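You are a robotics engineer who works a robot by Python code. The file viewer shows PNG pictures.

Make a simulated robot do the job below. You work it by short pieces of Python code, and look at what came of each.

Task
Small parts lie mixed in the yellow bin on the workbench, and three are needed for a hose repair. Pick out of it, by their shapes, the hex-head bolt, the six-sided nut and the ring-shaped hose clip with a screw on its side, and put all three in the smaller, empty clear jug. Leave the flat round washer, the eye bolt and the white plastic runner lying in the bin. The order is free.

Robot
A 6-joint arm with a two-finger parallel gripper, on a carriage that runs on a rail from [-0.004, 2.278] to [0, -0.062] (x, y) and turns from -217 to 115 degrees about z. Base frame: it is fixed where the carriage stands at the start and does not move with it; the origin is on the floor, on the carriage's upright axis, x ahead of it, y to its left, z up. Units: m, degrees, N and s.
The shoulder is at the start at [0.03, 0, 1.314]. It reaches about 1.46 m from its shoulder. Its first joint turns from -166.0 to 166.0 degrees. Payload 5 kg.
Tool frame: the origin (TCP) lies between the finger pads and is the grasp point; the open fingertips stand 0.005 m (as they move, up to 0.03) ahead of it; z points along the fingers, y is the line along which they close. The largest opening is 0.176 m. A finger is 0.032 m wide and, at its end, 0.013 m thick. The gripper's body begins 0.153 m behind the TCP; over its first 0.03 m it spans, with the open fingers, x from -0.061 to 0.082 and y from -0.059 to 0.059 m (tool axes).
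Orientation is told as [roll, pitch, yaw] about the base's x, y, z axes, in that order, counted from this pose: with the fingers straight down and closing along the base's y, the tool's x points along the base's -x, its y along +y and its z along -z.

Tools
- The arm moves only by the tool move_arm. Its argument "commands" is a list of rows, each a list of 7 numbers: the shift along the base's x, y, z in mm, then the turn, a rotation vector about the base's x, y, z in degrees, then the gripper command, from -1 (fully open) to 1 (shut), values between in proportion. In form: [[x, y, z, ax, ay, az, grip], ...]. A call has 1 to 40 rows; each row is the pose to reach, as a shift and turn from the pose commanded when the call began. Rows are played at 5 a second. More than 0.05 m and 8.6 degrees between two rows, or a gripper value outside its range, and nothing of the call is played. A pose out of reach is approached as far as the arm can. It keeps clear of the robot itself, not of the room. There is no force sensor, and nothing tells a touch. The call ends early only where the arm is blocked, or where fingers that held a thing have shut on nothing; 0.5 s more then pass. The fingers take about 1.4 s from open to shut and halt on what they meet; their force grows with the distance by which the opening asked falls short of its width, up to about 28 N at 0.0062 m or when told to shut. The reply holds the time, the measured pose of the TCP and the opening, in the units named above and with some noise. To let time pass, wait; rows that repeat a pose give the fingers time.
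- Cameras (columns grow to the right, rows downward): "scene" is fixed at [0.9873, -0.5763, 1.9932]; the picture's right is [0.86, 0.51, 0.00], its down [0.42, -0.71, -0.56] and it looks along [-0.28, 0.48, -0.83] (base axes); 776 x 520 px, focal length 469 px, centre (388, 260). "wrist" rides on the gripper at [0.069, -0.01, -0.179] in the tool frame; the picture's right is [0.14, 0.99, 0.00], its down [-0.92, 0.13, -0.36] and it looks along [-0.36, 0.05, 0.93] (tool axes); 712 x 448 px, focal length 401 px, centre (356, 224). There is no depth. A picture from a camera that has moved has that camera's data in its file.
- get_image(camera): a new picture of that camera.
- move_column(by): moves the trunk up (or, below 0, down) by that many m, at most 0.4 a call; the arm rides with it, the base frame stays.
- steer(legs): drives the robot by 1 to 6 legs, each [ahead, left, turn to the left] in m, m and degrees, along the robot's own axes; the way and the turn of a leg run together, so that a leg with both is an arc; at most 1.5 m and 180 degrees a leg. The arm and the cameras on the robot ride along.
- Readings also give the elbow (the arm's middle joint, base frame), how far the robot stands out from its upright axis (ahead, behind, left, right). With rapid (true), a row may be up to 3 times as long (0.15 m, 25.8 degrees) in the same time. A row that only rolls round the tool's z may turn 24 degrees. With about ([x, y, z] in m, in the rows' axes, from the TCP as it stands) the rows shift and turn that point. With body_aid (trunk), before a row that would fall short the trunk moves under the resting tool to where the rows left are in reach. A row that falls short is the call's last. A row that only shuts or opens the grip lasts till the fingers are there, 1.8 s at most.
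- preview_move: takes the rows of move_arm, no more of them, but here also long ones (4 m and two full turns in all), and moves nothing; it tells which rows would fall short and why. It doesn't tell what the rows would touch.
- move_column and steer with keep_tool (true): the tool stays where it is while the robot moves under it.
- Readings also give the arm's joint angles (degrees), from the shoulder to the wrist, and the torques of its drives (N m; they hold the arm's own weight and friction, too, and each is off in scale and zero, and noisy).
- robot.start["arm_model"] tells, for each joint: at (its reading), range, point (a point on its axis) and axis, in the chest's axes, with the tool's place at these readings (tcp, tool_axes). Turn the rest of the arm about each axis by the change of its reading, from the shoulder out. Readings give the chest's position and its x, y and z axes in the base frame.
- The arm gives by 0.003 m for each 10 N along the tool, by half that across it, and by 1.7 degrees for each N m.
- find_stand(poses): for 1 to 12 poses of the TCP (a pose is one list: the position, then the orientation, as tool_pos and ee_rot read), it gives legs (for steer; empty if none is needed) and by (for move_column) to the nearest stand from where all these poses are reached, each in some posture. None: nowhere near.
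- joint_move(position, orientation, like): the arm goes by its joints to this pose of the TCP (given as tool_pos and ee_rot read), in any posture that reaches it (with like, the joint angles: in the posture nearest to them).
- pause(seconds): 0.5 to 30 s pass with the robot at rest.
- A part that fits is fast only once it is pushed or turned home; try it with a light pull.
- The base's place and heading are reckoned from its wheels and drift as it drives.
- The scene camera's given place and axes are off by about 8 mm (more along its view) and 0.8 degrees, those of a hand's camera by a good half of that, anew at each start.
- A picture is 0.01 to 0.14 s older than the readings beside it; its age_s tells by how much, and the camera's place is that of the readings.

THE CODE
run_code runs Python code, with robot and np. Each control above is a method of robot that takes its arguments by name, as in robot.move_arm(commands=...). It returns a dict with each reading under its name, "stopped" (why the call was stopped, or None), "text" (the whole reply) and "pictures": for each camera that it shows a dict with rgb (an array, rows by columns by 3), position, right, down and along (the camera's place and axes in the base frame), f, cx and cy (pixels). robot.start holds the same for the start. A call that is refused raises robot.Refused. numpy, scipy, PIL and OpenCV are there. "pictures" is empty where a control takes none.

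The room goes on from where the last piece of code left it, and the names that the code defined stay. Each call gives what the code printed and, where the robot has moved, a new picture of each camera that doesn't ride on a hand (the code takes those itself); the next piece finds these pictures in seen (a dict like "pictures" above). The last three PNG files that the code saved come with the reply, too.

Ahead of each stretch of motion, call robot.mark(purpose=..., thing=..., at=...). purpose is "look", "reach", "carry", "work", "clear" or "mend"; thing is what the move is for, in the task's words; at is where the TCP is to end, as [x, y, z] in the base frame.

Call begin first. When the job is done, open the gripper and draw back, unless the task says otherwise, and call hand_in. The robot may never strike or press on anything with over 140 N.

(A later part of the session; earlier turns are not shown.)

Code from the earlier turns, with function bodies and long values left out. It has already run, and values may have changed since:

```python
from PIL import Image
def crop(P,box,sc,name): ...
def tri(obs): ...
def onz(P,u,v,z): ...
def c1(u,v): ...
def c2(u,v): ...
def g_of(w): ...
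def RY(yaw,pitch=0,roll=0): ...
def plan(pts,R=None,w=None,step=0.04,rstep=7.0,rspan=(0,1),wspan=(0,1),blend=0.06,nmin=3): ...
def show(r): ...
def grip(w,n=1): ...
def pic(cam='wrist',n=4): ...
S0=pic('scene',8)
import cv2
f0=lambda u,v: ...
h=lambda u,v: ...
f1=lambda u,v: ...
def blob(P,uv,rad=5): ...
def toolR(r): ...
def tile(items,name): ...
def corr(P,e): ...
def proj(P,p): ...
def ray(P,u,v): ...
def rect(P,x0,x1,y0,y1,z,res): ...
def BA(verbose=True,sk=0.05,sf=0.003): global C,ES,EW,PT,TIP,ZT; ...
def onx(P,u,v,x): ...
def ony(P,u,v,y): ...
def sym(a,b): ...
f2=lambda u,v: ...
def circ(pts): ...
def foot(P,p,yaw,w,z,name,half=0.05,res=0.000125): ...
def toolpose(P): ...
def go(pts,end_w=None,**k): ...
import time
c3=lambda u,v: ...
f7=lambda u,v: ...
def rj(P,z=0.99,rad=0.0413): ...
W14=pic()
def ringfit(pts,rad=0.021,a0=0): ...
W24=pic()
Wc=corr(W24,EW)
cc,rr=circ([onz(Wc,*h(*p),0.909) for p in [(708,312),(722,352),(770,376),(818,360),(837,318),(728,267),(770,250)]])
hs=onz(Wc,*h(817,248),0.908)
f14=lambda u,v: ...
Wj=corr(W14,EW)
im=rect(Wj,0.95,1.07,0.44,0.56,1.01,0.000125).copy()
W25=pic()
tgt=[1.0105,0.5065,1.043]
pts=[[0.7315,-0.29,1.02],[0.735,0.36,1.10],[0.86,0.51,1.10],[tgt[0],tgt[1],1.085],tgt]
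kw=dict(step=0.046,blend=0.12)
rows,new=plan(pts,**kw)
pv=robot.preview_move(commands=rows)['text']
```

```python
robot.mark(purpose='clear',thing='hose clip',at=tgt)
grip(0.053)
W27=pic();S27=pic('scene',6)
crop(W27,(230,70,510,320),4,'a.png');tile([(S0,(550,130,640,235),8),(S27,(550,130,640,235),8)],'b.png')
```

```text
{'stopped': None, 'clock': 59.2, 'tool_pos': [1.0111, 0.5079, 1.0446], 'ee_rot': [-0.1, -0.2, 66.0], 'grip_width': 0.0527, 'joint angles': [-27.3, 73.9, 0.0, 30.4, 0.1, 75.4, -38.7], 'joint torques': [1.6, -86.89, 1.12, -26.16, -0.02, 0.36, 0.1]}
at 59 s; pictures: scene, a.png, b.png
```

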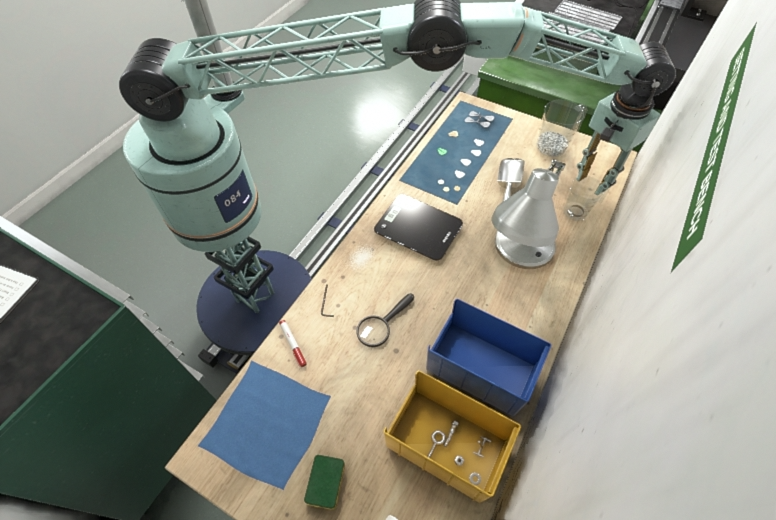

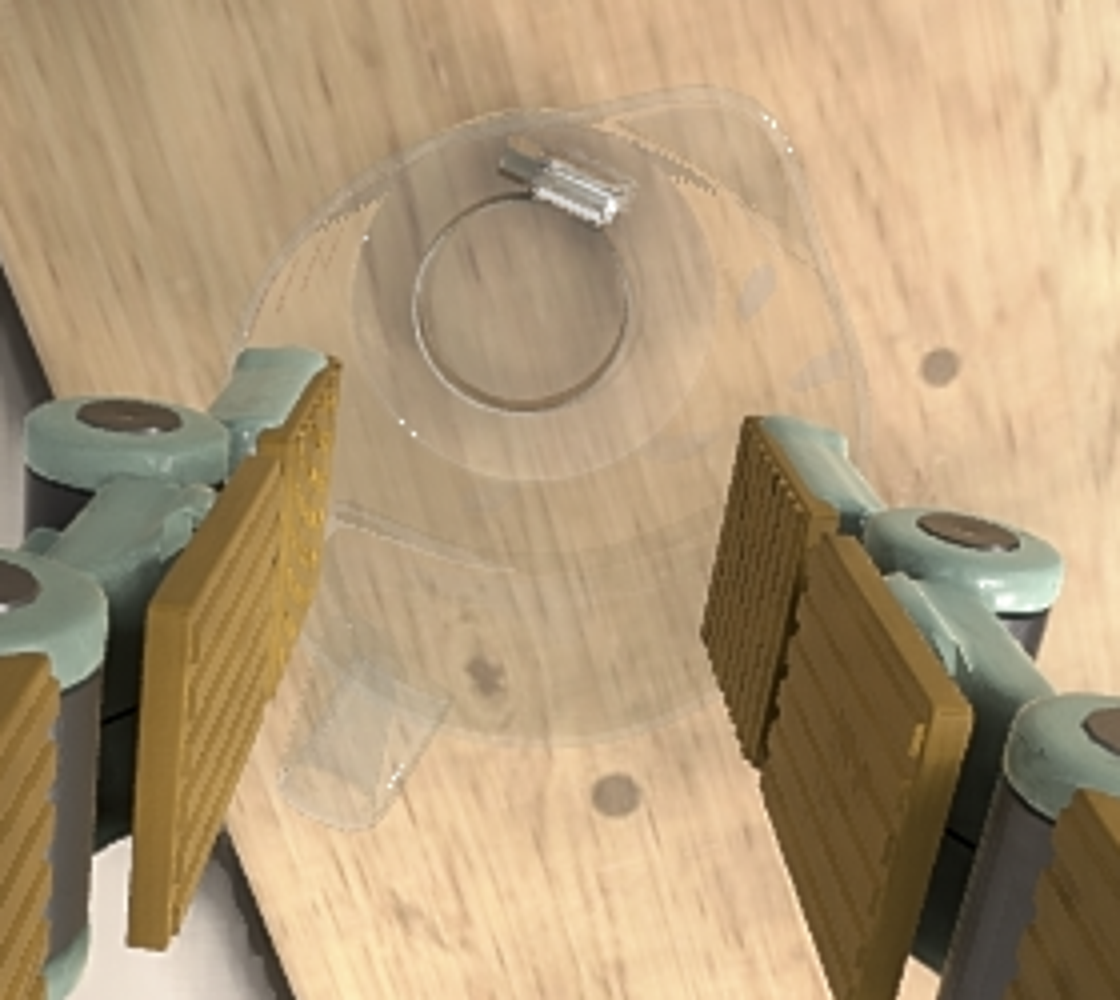

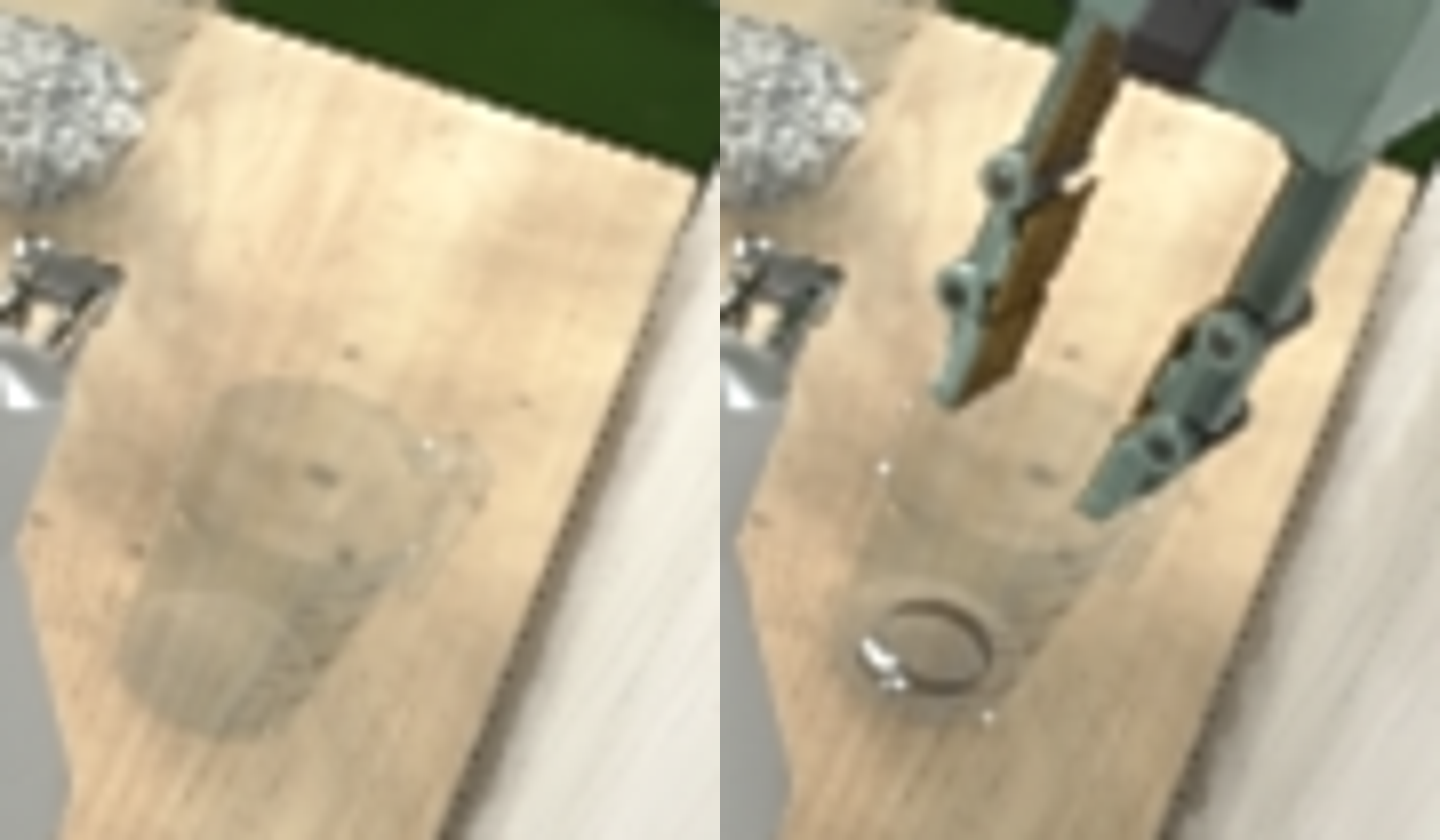

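```python
robot.mark(purpose='reach',thing='hex-head bolt',at=[0.967,-0.253,0.934])
r=go([[1.003,0.505,1.09],[0.86,0.51,1.10],[0.735,0.36,1.11],[0.735,-0.03,1.11],[0.967,-0.253,1.11],[0.967,-0.253,0.968]],R=RY(90),w=0.032,rspan=(0.2,0.8),wspan=(0.2,0.8),step=0.046,blend=0.12)
W28=pic();print(toolpose(W28))
crop(W28,(0,0,712,448),2,'a.png');foot(corr(W28,EW),[0.967,-0.253],90,0.032,0.910,'b.png')
```

```text
{'stopped': None, 'clock': 65.6, 'tool_pos': [0.9669, -0.2523, 0.9681], 'ee_rot': [0.0, -0.2, 89.9], 'grip_width': 0.0319, 'joint angles': [15.1, 61.4, 0.0, 70.9, 0.3, 47.7, -105.3], 'joint torques': [1.9, -79.38, 0.34, -20.33, 0.01, 0.23, -0.01]}
(array([ 0.9665, -0.2538,  0.969 ]), array([ 0.023 , -0.1507, 90.0255]))
at 66 s; pictures: scene, a.png, b.png
```

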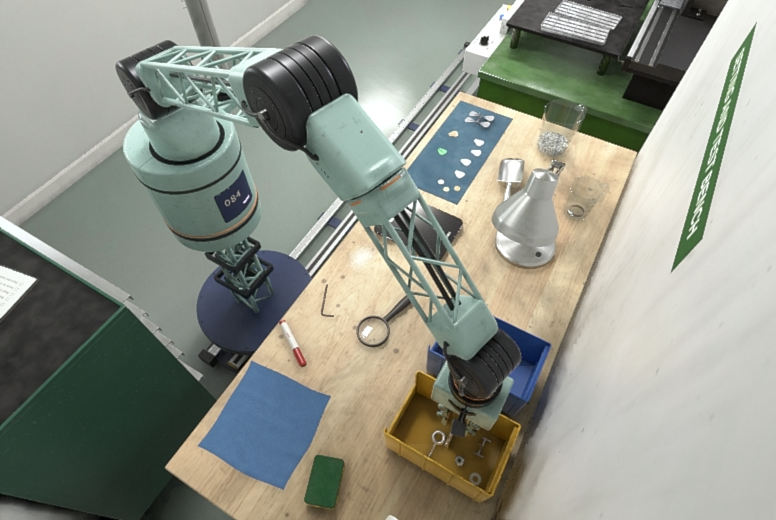

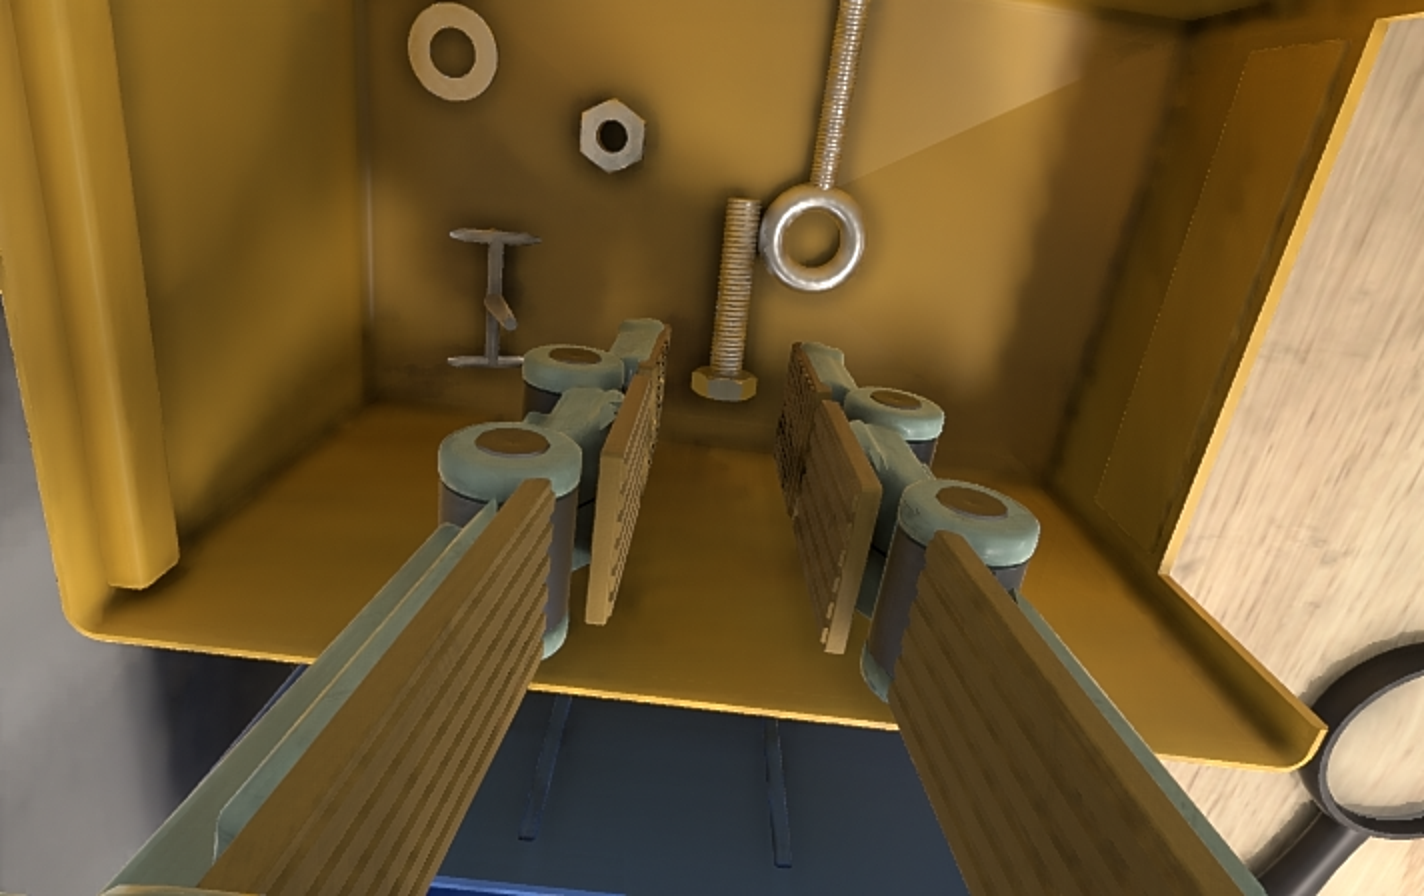

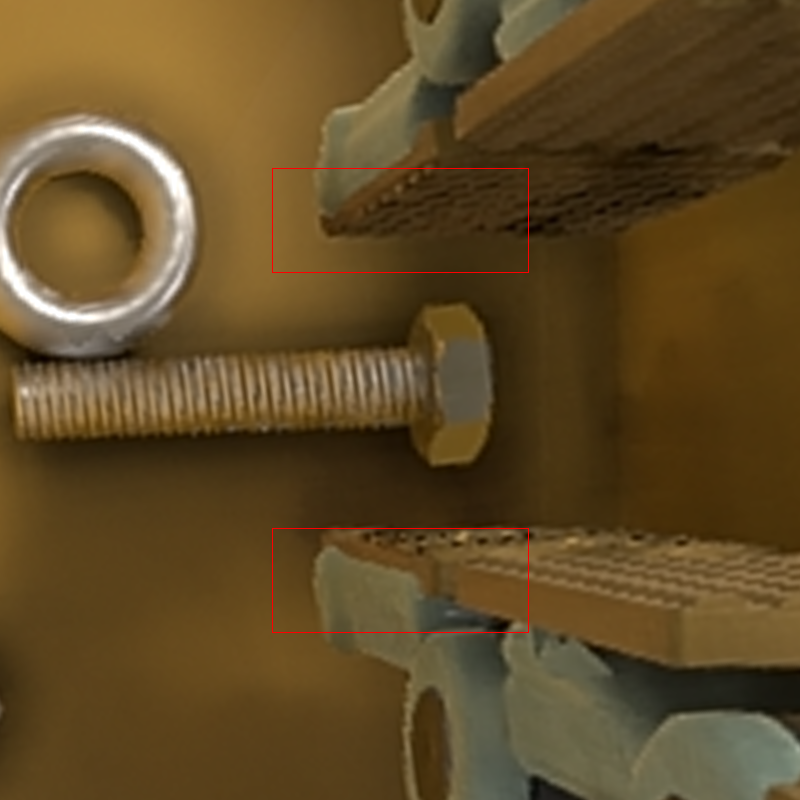

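```python
robot.mark(purpose='reach',thing='hex-head bolt',at=[0.9658,-0.2535,0.934])
r=go([[0.9658,-0.2535,0.934]],R=RY(92),step=0.012,end_w=0.0)
W29=pic();print(toolpose(W29))
crop(W29,(220,40,500,290),4,'a.png')
```

```text
{'stopped': None, 'clock': 67.5, 'tool_pos': [0.9658, -0.252, 0.933], 'ee_rot': [0.0, 0.3, 92.1], 'grip_width': 0.0192, 'joint angles': [15.0, 63.4, 0.0, 71.1, -0.2, 45.4, -107.0], 'joint torques': [1.49, -79.15, 0.84, -19.25, -0.03, 0.29, 0.0]}
(array([ 0.9656, -0.252 ,  0.9344]), array([-0.0336,  0.1217, 92.0885]))
at 68 s; pictures: scene, a.png
```

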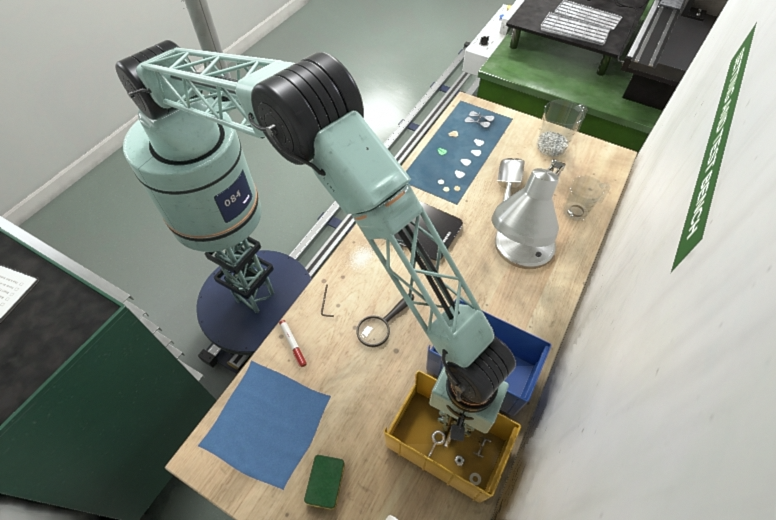

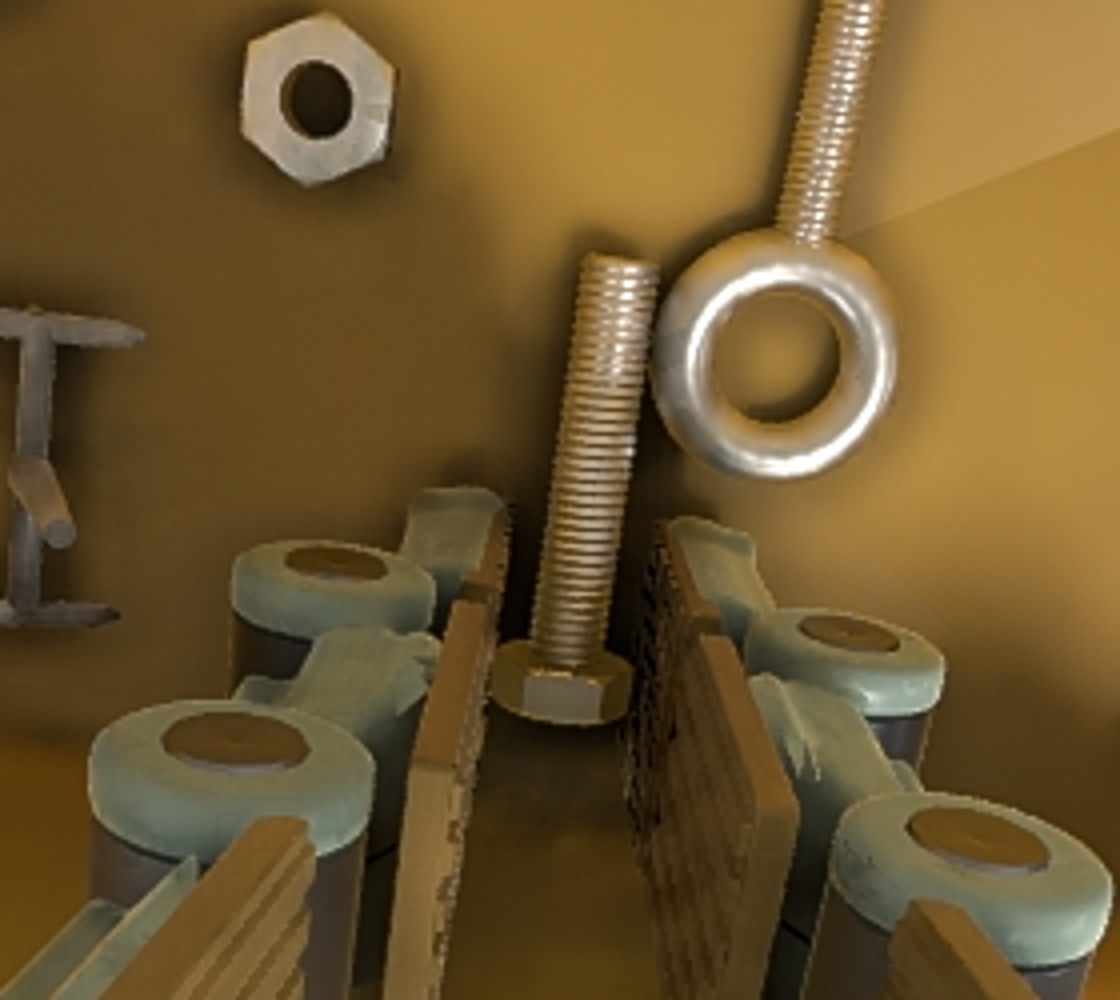

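```python
robot.mark(purpose='carry',thing='hex-head bolt',at=[1.009,0.517,1.025])
r=go([[0.9658,-0.2535,1.0],[0.955,-0.2535,1.085]],step=0.03)
W30=pic();S30=pic('scene');print(toolpose(W30))
tile([(P,(280,70,460,270),4) for P in (W29,W30)],'a.png');crop(W30,(0,0,712,448),2,'b.png')
Image.fromarray(rj(W27,1.01,0.0434)).save('c.png')
```

```text
{'stopped': None, 'clock': 69.6, 'tool_pos': [0.9571, -0.2536, 1.0842], 'ee_rot': [0.0, -0.2, 92.1], 'grip_width': 0.0192, 'joint angles': [15.4, 54.2, 0.0, 71.8, 0.3, 54.0, -107.6], 'joint torques': [1.91, -77.24, -0.3, -22.04, -0.04, 0.37, 0.11]}
(array([ 0.9569, -0.2545,  1.0856]), array([-0.0239, -0.1337, 92.0168]))
at 70 s; pictures: scene, a.png, b.png, c.png
```

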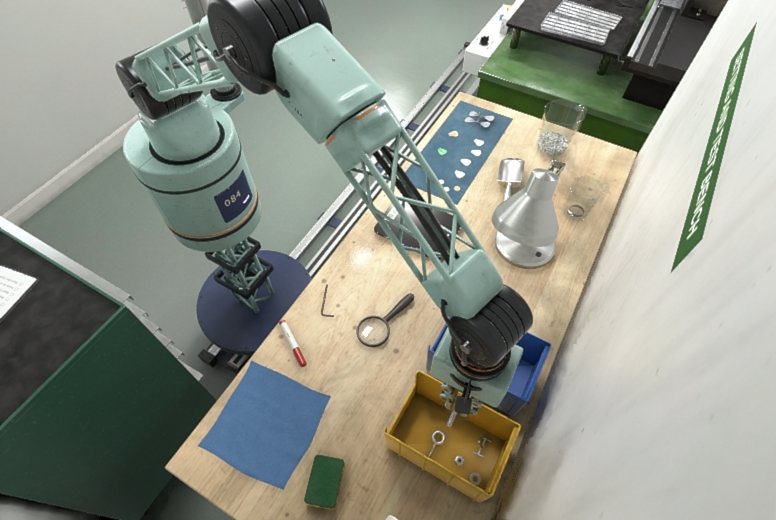

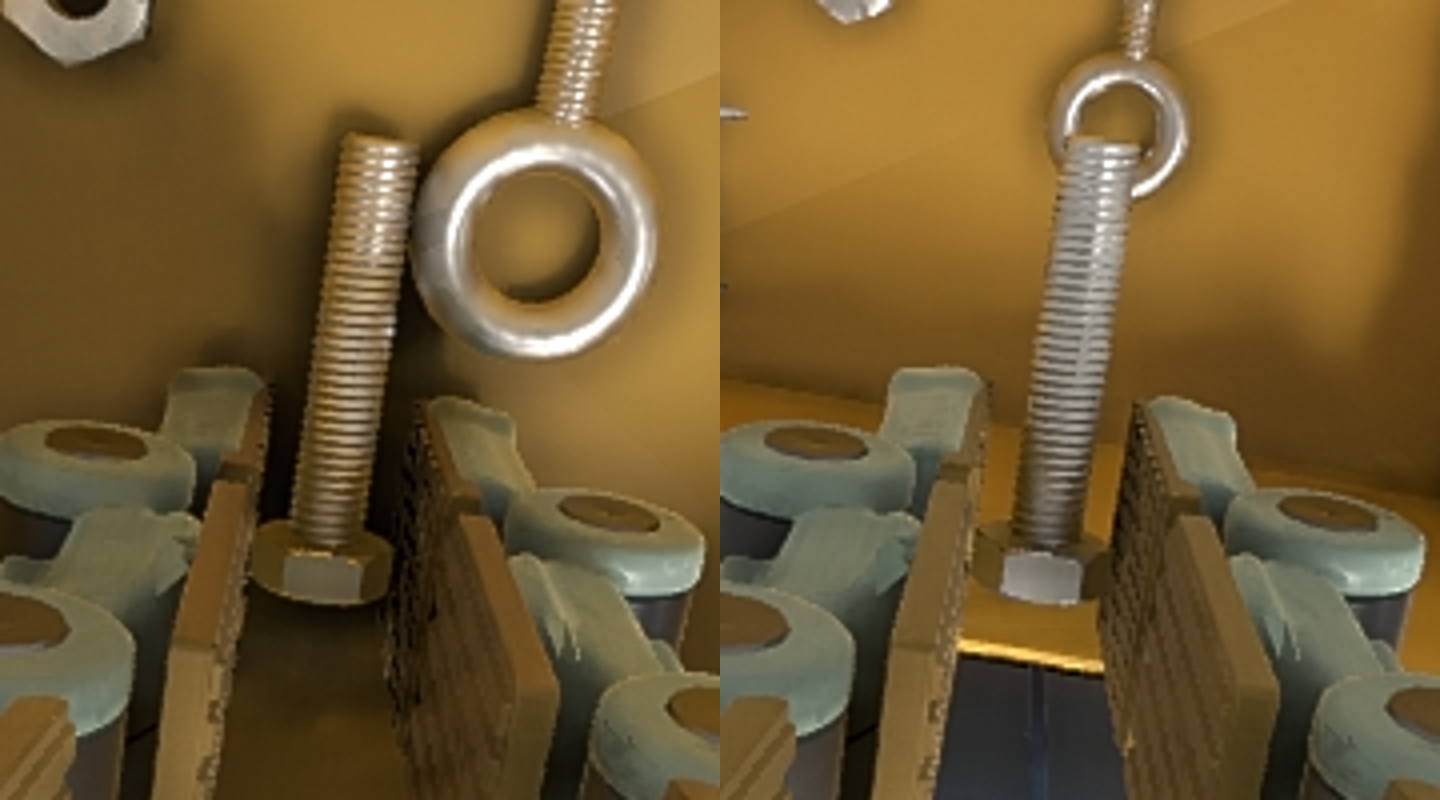

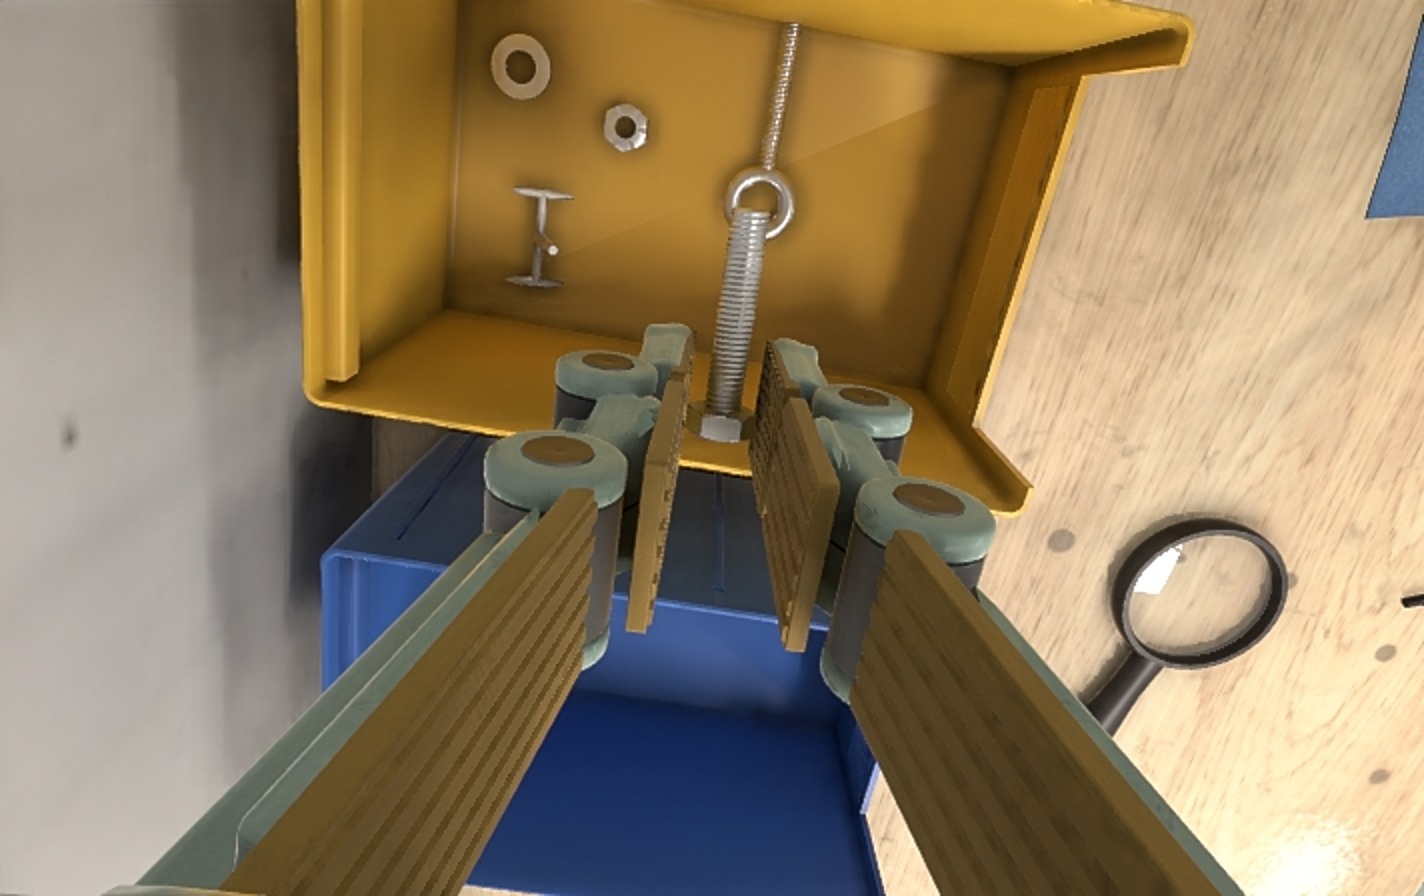

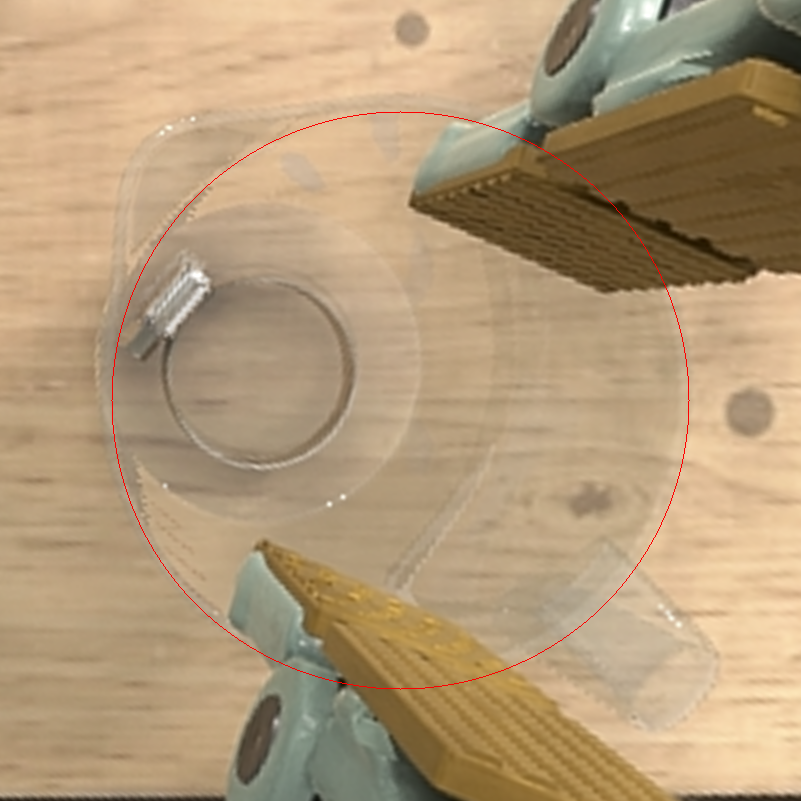

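```python
JUG=np.array([1.0082,0.503])
tgt=[1.007,0.5205,1.0425]
pts=[[0.735,-0.03,1.11],[0.735,0.37,1.11],[0.86,0.525,1.10],[tgt[0],tgt[1],1.08],tgt];kw=dict(step=0.046,blend=0.12)
rows,new=plan(pts,**kw);pv=robot.preview_move(commands=rows)['text'];print(len(rows),pv)
if 'every row is in reach' in pv:
    robot.mark(purpose='carry',thing='hex-head bolt',at=tgt)
    r=go(pts,**kw)
    W31=pic();print(toolpose(W31))
    crop(W31,(230,50,510,300),4,'a.png');Image.fromarray(rj(W31,1.012,0.0434)).save('b.png')
```

```text
26 every row is in reach
{'stopped': None, 'clock': 75.2, 'tool_pos': [1.0058, 0.5191, 1.0409], 'ee_rot': [-0.1, -0.3, 92.1], 'grip_width': 0.0192, 'joint angles': [-28.0, 74.5, 0.0, 29.4, 0.2, 75.9, -64.1], 'joint torques': [1.95, -87.03, 0.9, -24.34, 0.09, 0.16, -0.06]}
(array([1.0068, 0.5194, 1.0426]), array([-0.1556, -0.1719, 92.1398]))
at 75 s; pictures: scene, a.png, b.png
```

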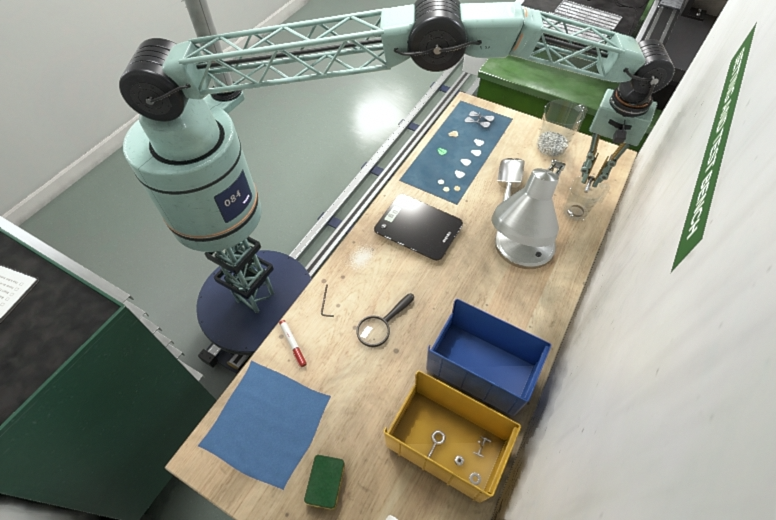

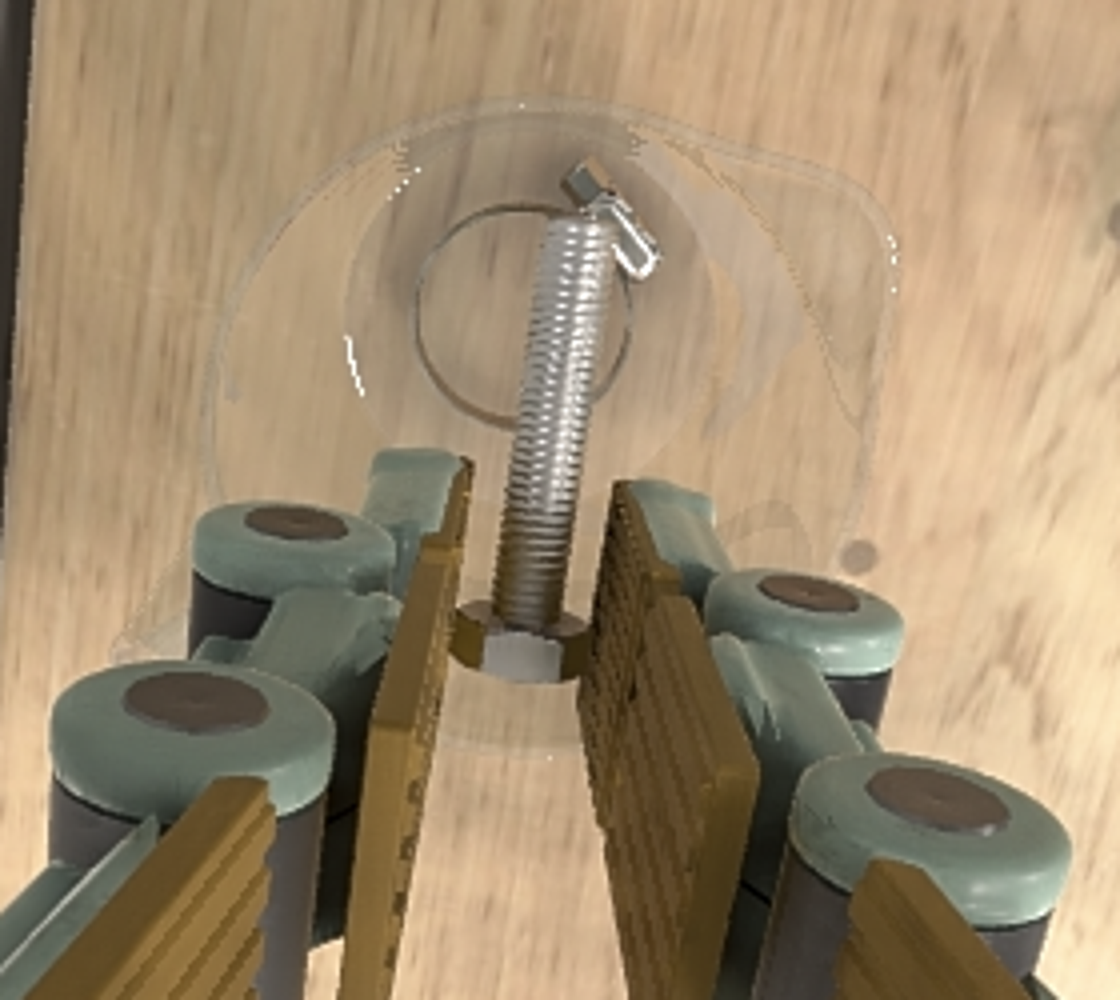

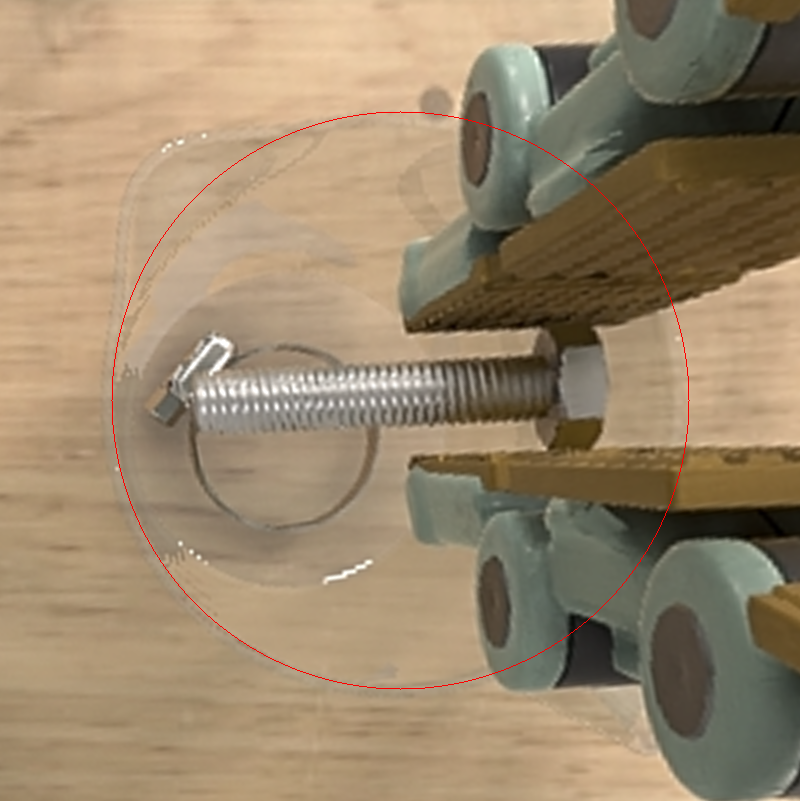

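```python
robot.mark(purpose='clear',thing='hex-head bolt',at=tgt)
grip(0.030)
time.sleep(0.5)
W32=pic();S32=pic('scene',6)
crop(W32,(230,50,510,300),4,'a.png');tile([(S27,(550,130,640,235),8),(S32,(550,130,640,235),8)],'b.png')
nut=onz(corr(W29,EW),220+318/4,40+99/4,0.910);print(nut,onz(corr(W28,EW),*h(612,135),0.910),onz(corr(W30,EW),*h(625.5,127.5),0.910))
foot(corr(W28,EW),nut,90,0.030,0.910,'c.png',half=0.065,res=0.00016)
```

```text
{'stopped': None, 'clock': 76.0, 'tool_pos': [1.0061, 0.5199, 1.0421], 'ee_rot': [-0.1, -0.2, 92.1], 'grip_width': 0.0303, 'joint angles': [-28.0, 74.5, 0.0, 29.4, 0.1, 75.9, -64.1], 'joint torques': [2.25, -87.07, -0.27, -24.57, 0.11, 0.32, 0.01]}
[ 1.0061 -0.3112  0.91  ] [ 1.0057 -0.3126  0.91  ] [ 1.0068 -0.312   0.91  ]
at 76 s; pictures: scene, a.png, b.png, c.png
```

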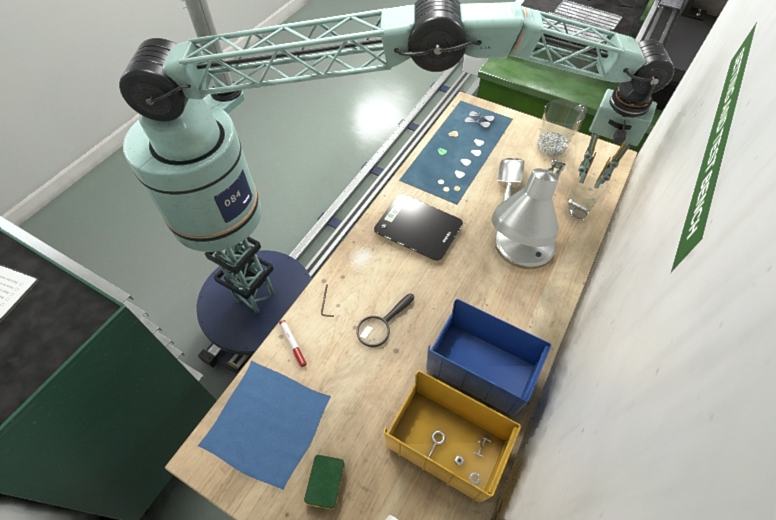

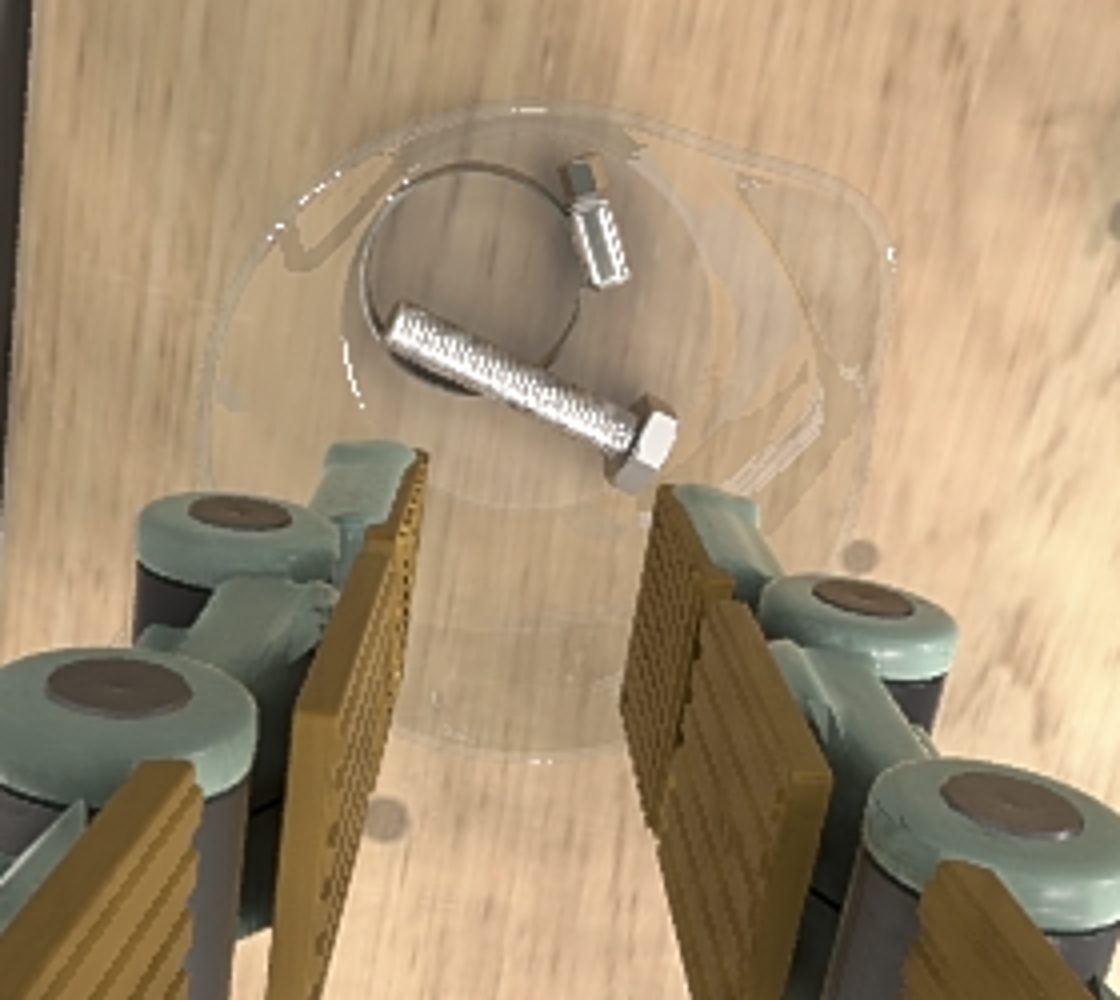

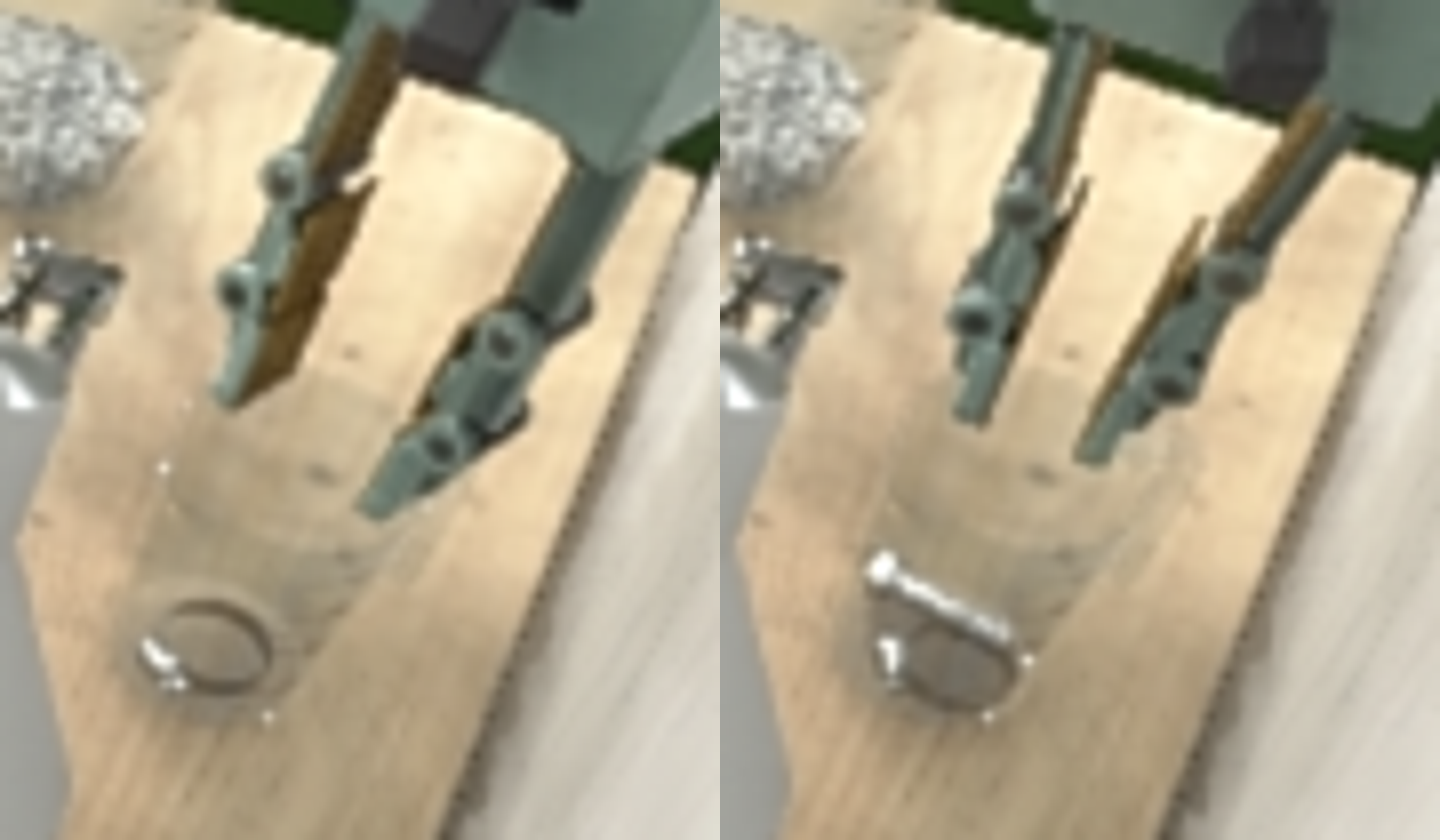

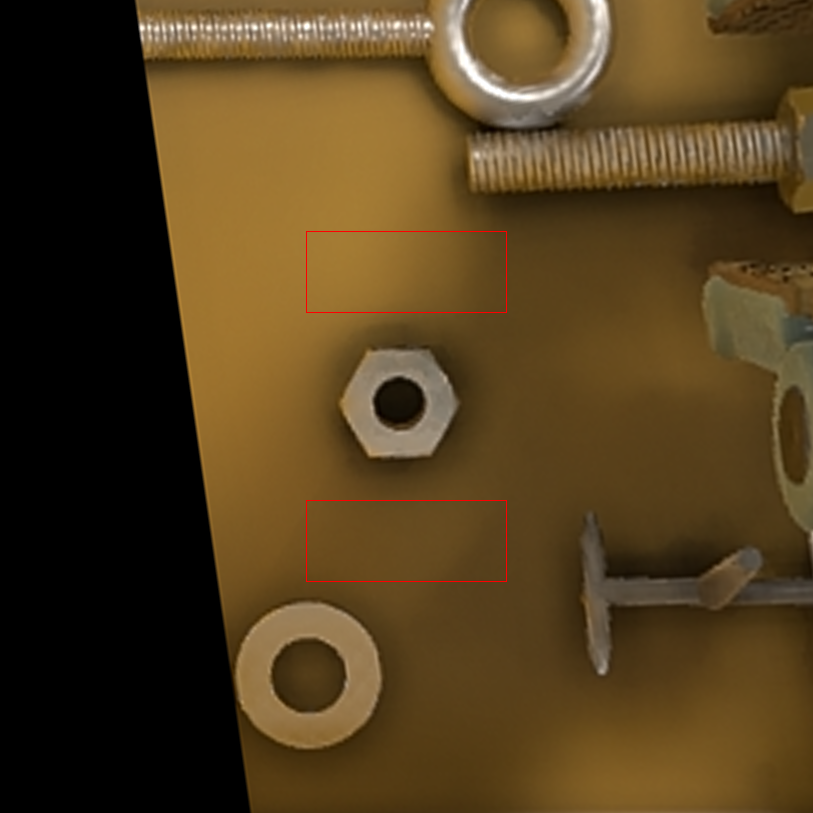

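```python
robot.mark(purpose='reach',thing='six-sided nut',at=[1.006,-0.3115,0.9335])
r=go([[1.0,0.52,1.085],[0.86,0.52,1.10],[0.735,0.36,1.11],[0.735,-0.03,1.11],[1.006,-0.3115,1.11],[1.006,-0.3115,0.963]],R=RY(90),w=0.027,rspan=(0.2,0.8),wspan=(0.45,0.5),step=0.046,blend=0.12)
W33=pic();print(toolpose(W33))
crop(W33,(0,0,712,448),2,'a.png');foot(corr(W33,EW),toolpose(W33)[0],90,r['grip_width'],0.910,'b.png')
```

```text
{'stopped': None, 'clock': 82.5, 'tool_pos': [1.0051, -0.3111, 0.9608], 'ee_rot': [0.1, 0.0, 89.9], 'grip_width': 0.0268, 'joint angles': [17.7, 66.6, 0.0, 58.8, 0.1, 54.6, -107.6], 'joint torques': [1.76, -84.62, -0.35, -20.35, 0.01, 0.28, -0.17]}
(array([ 1.0067, -0.311 ,  0.9614]), array([ 0.0392,  0.0199, 89.8633]))
at 82 s; pictures: scene, a.png, b.png
```

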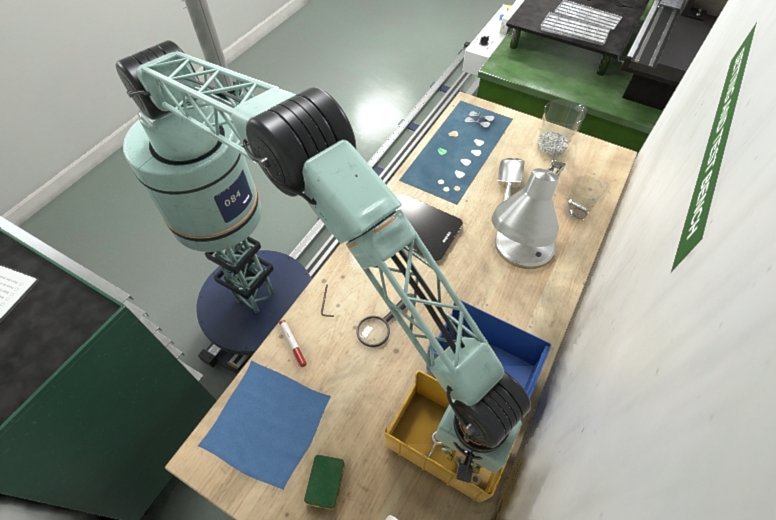

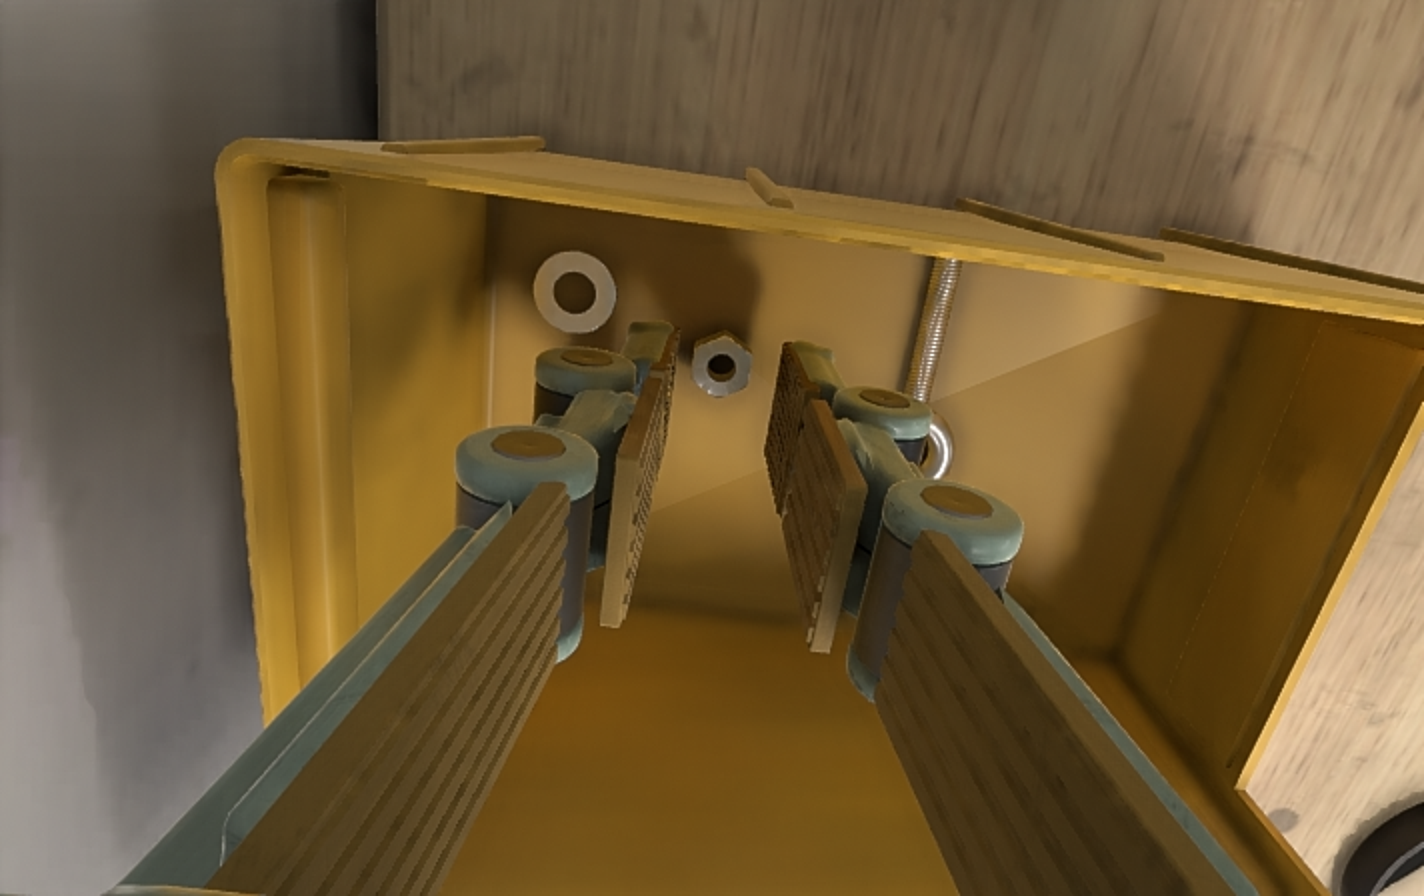

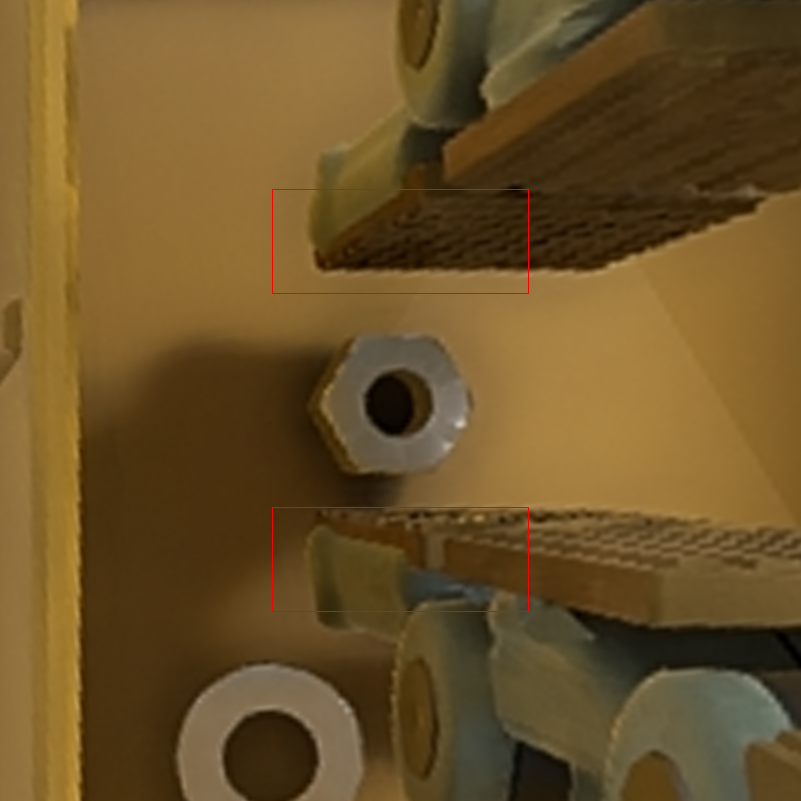

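```python
robot.mark(purpose='reach',thing='six-sided nut',at=[1.0063,-0.3115,0.934])
r=go([[1.0063,-0.3115,0.934]],step=0.011,end_w=0.0)
W34=pic();print(toolpose(W34))
crop(W34,(240,100,480,290),4.5,'a.png');Image.fromarray(rj(W32,1.012,0.0434)).save('b.png')
```

```text
{'stopped': None, 'clock': 84.4, 'tool_pos': [1.0063, -0.3107, 0.9342], 'ee_rot': [0.1, 0.0, 89.9], 'grip_width': 0.0158, 'joint angles': [17.7, 68.4, 0.0, 58.2, 0.0, 53.4, -107.6], 'joint torques': [2.08, -82.96, 0.76, -21.94, 0.04, 0.1, -0.09]}
(array([ 1.0079, -0.3119,  0.9344]), array([-0.0554,  0.0448, 90.072 ]))
at 84 s; pictures: scene, a.png, b.png
```

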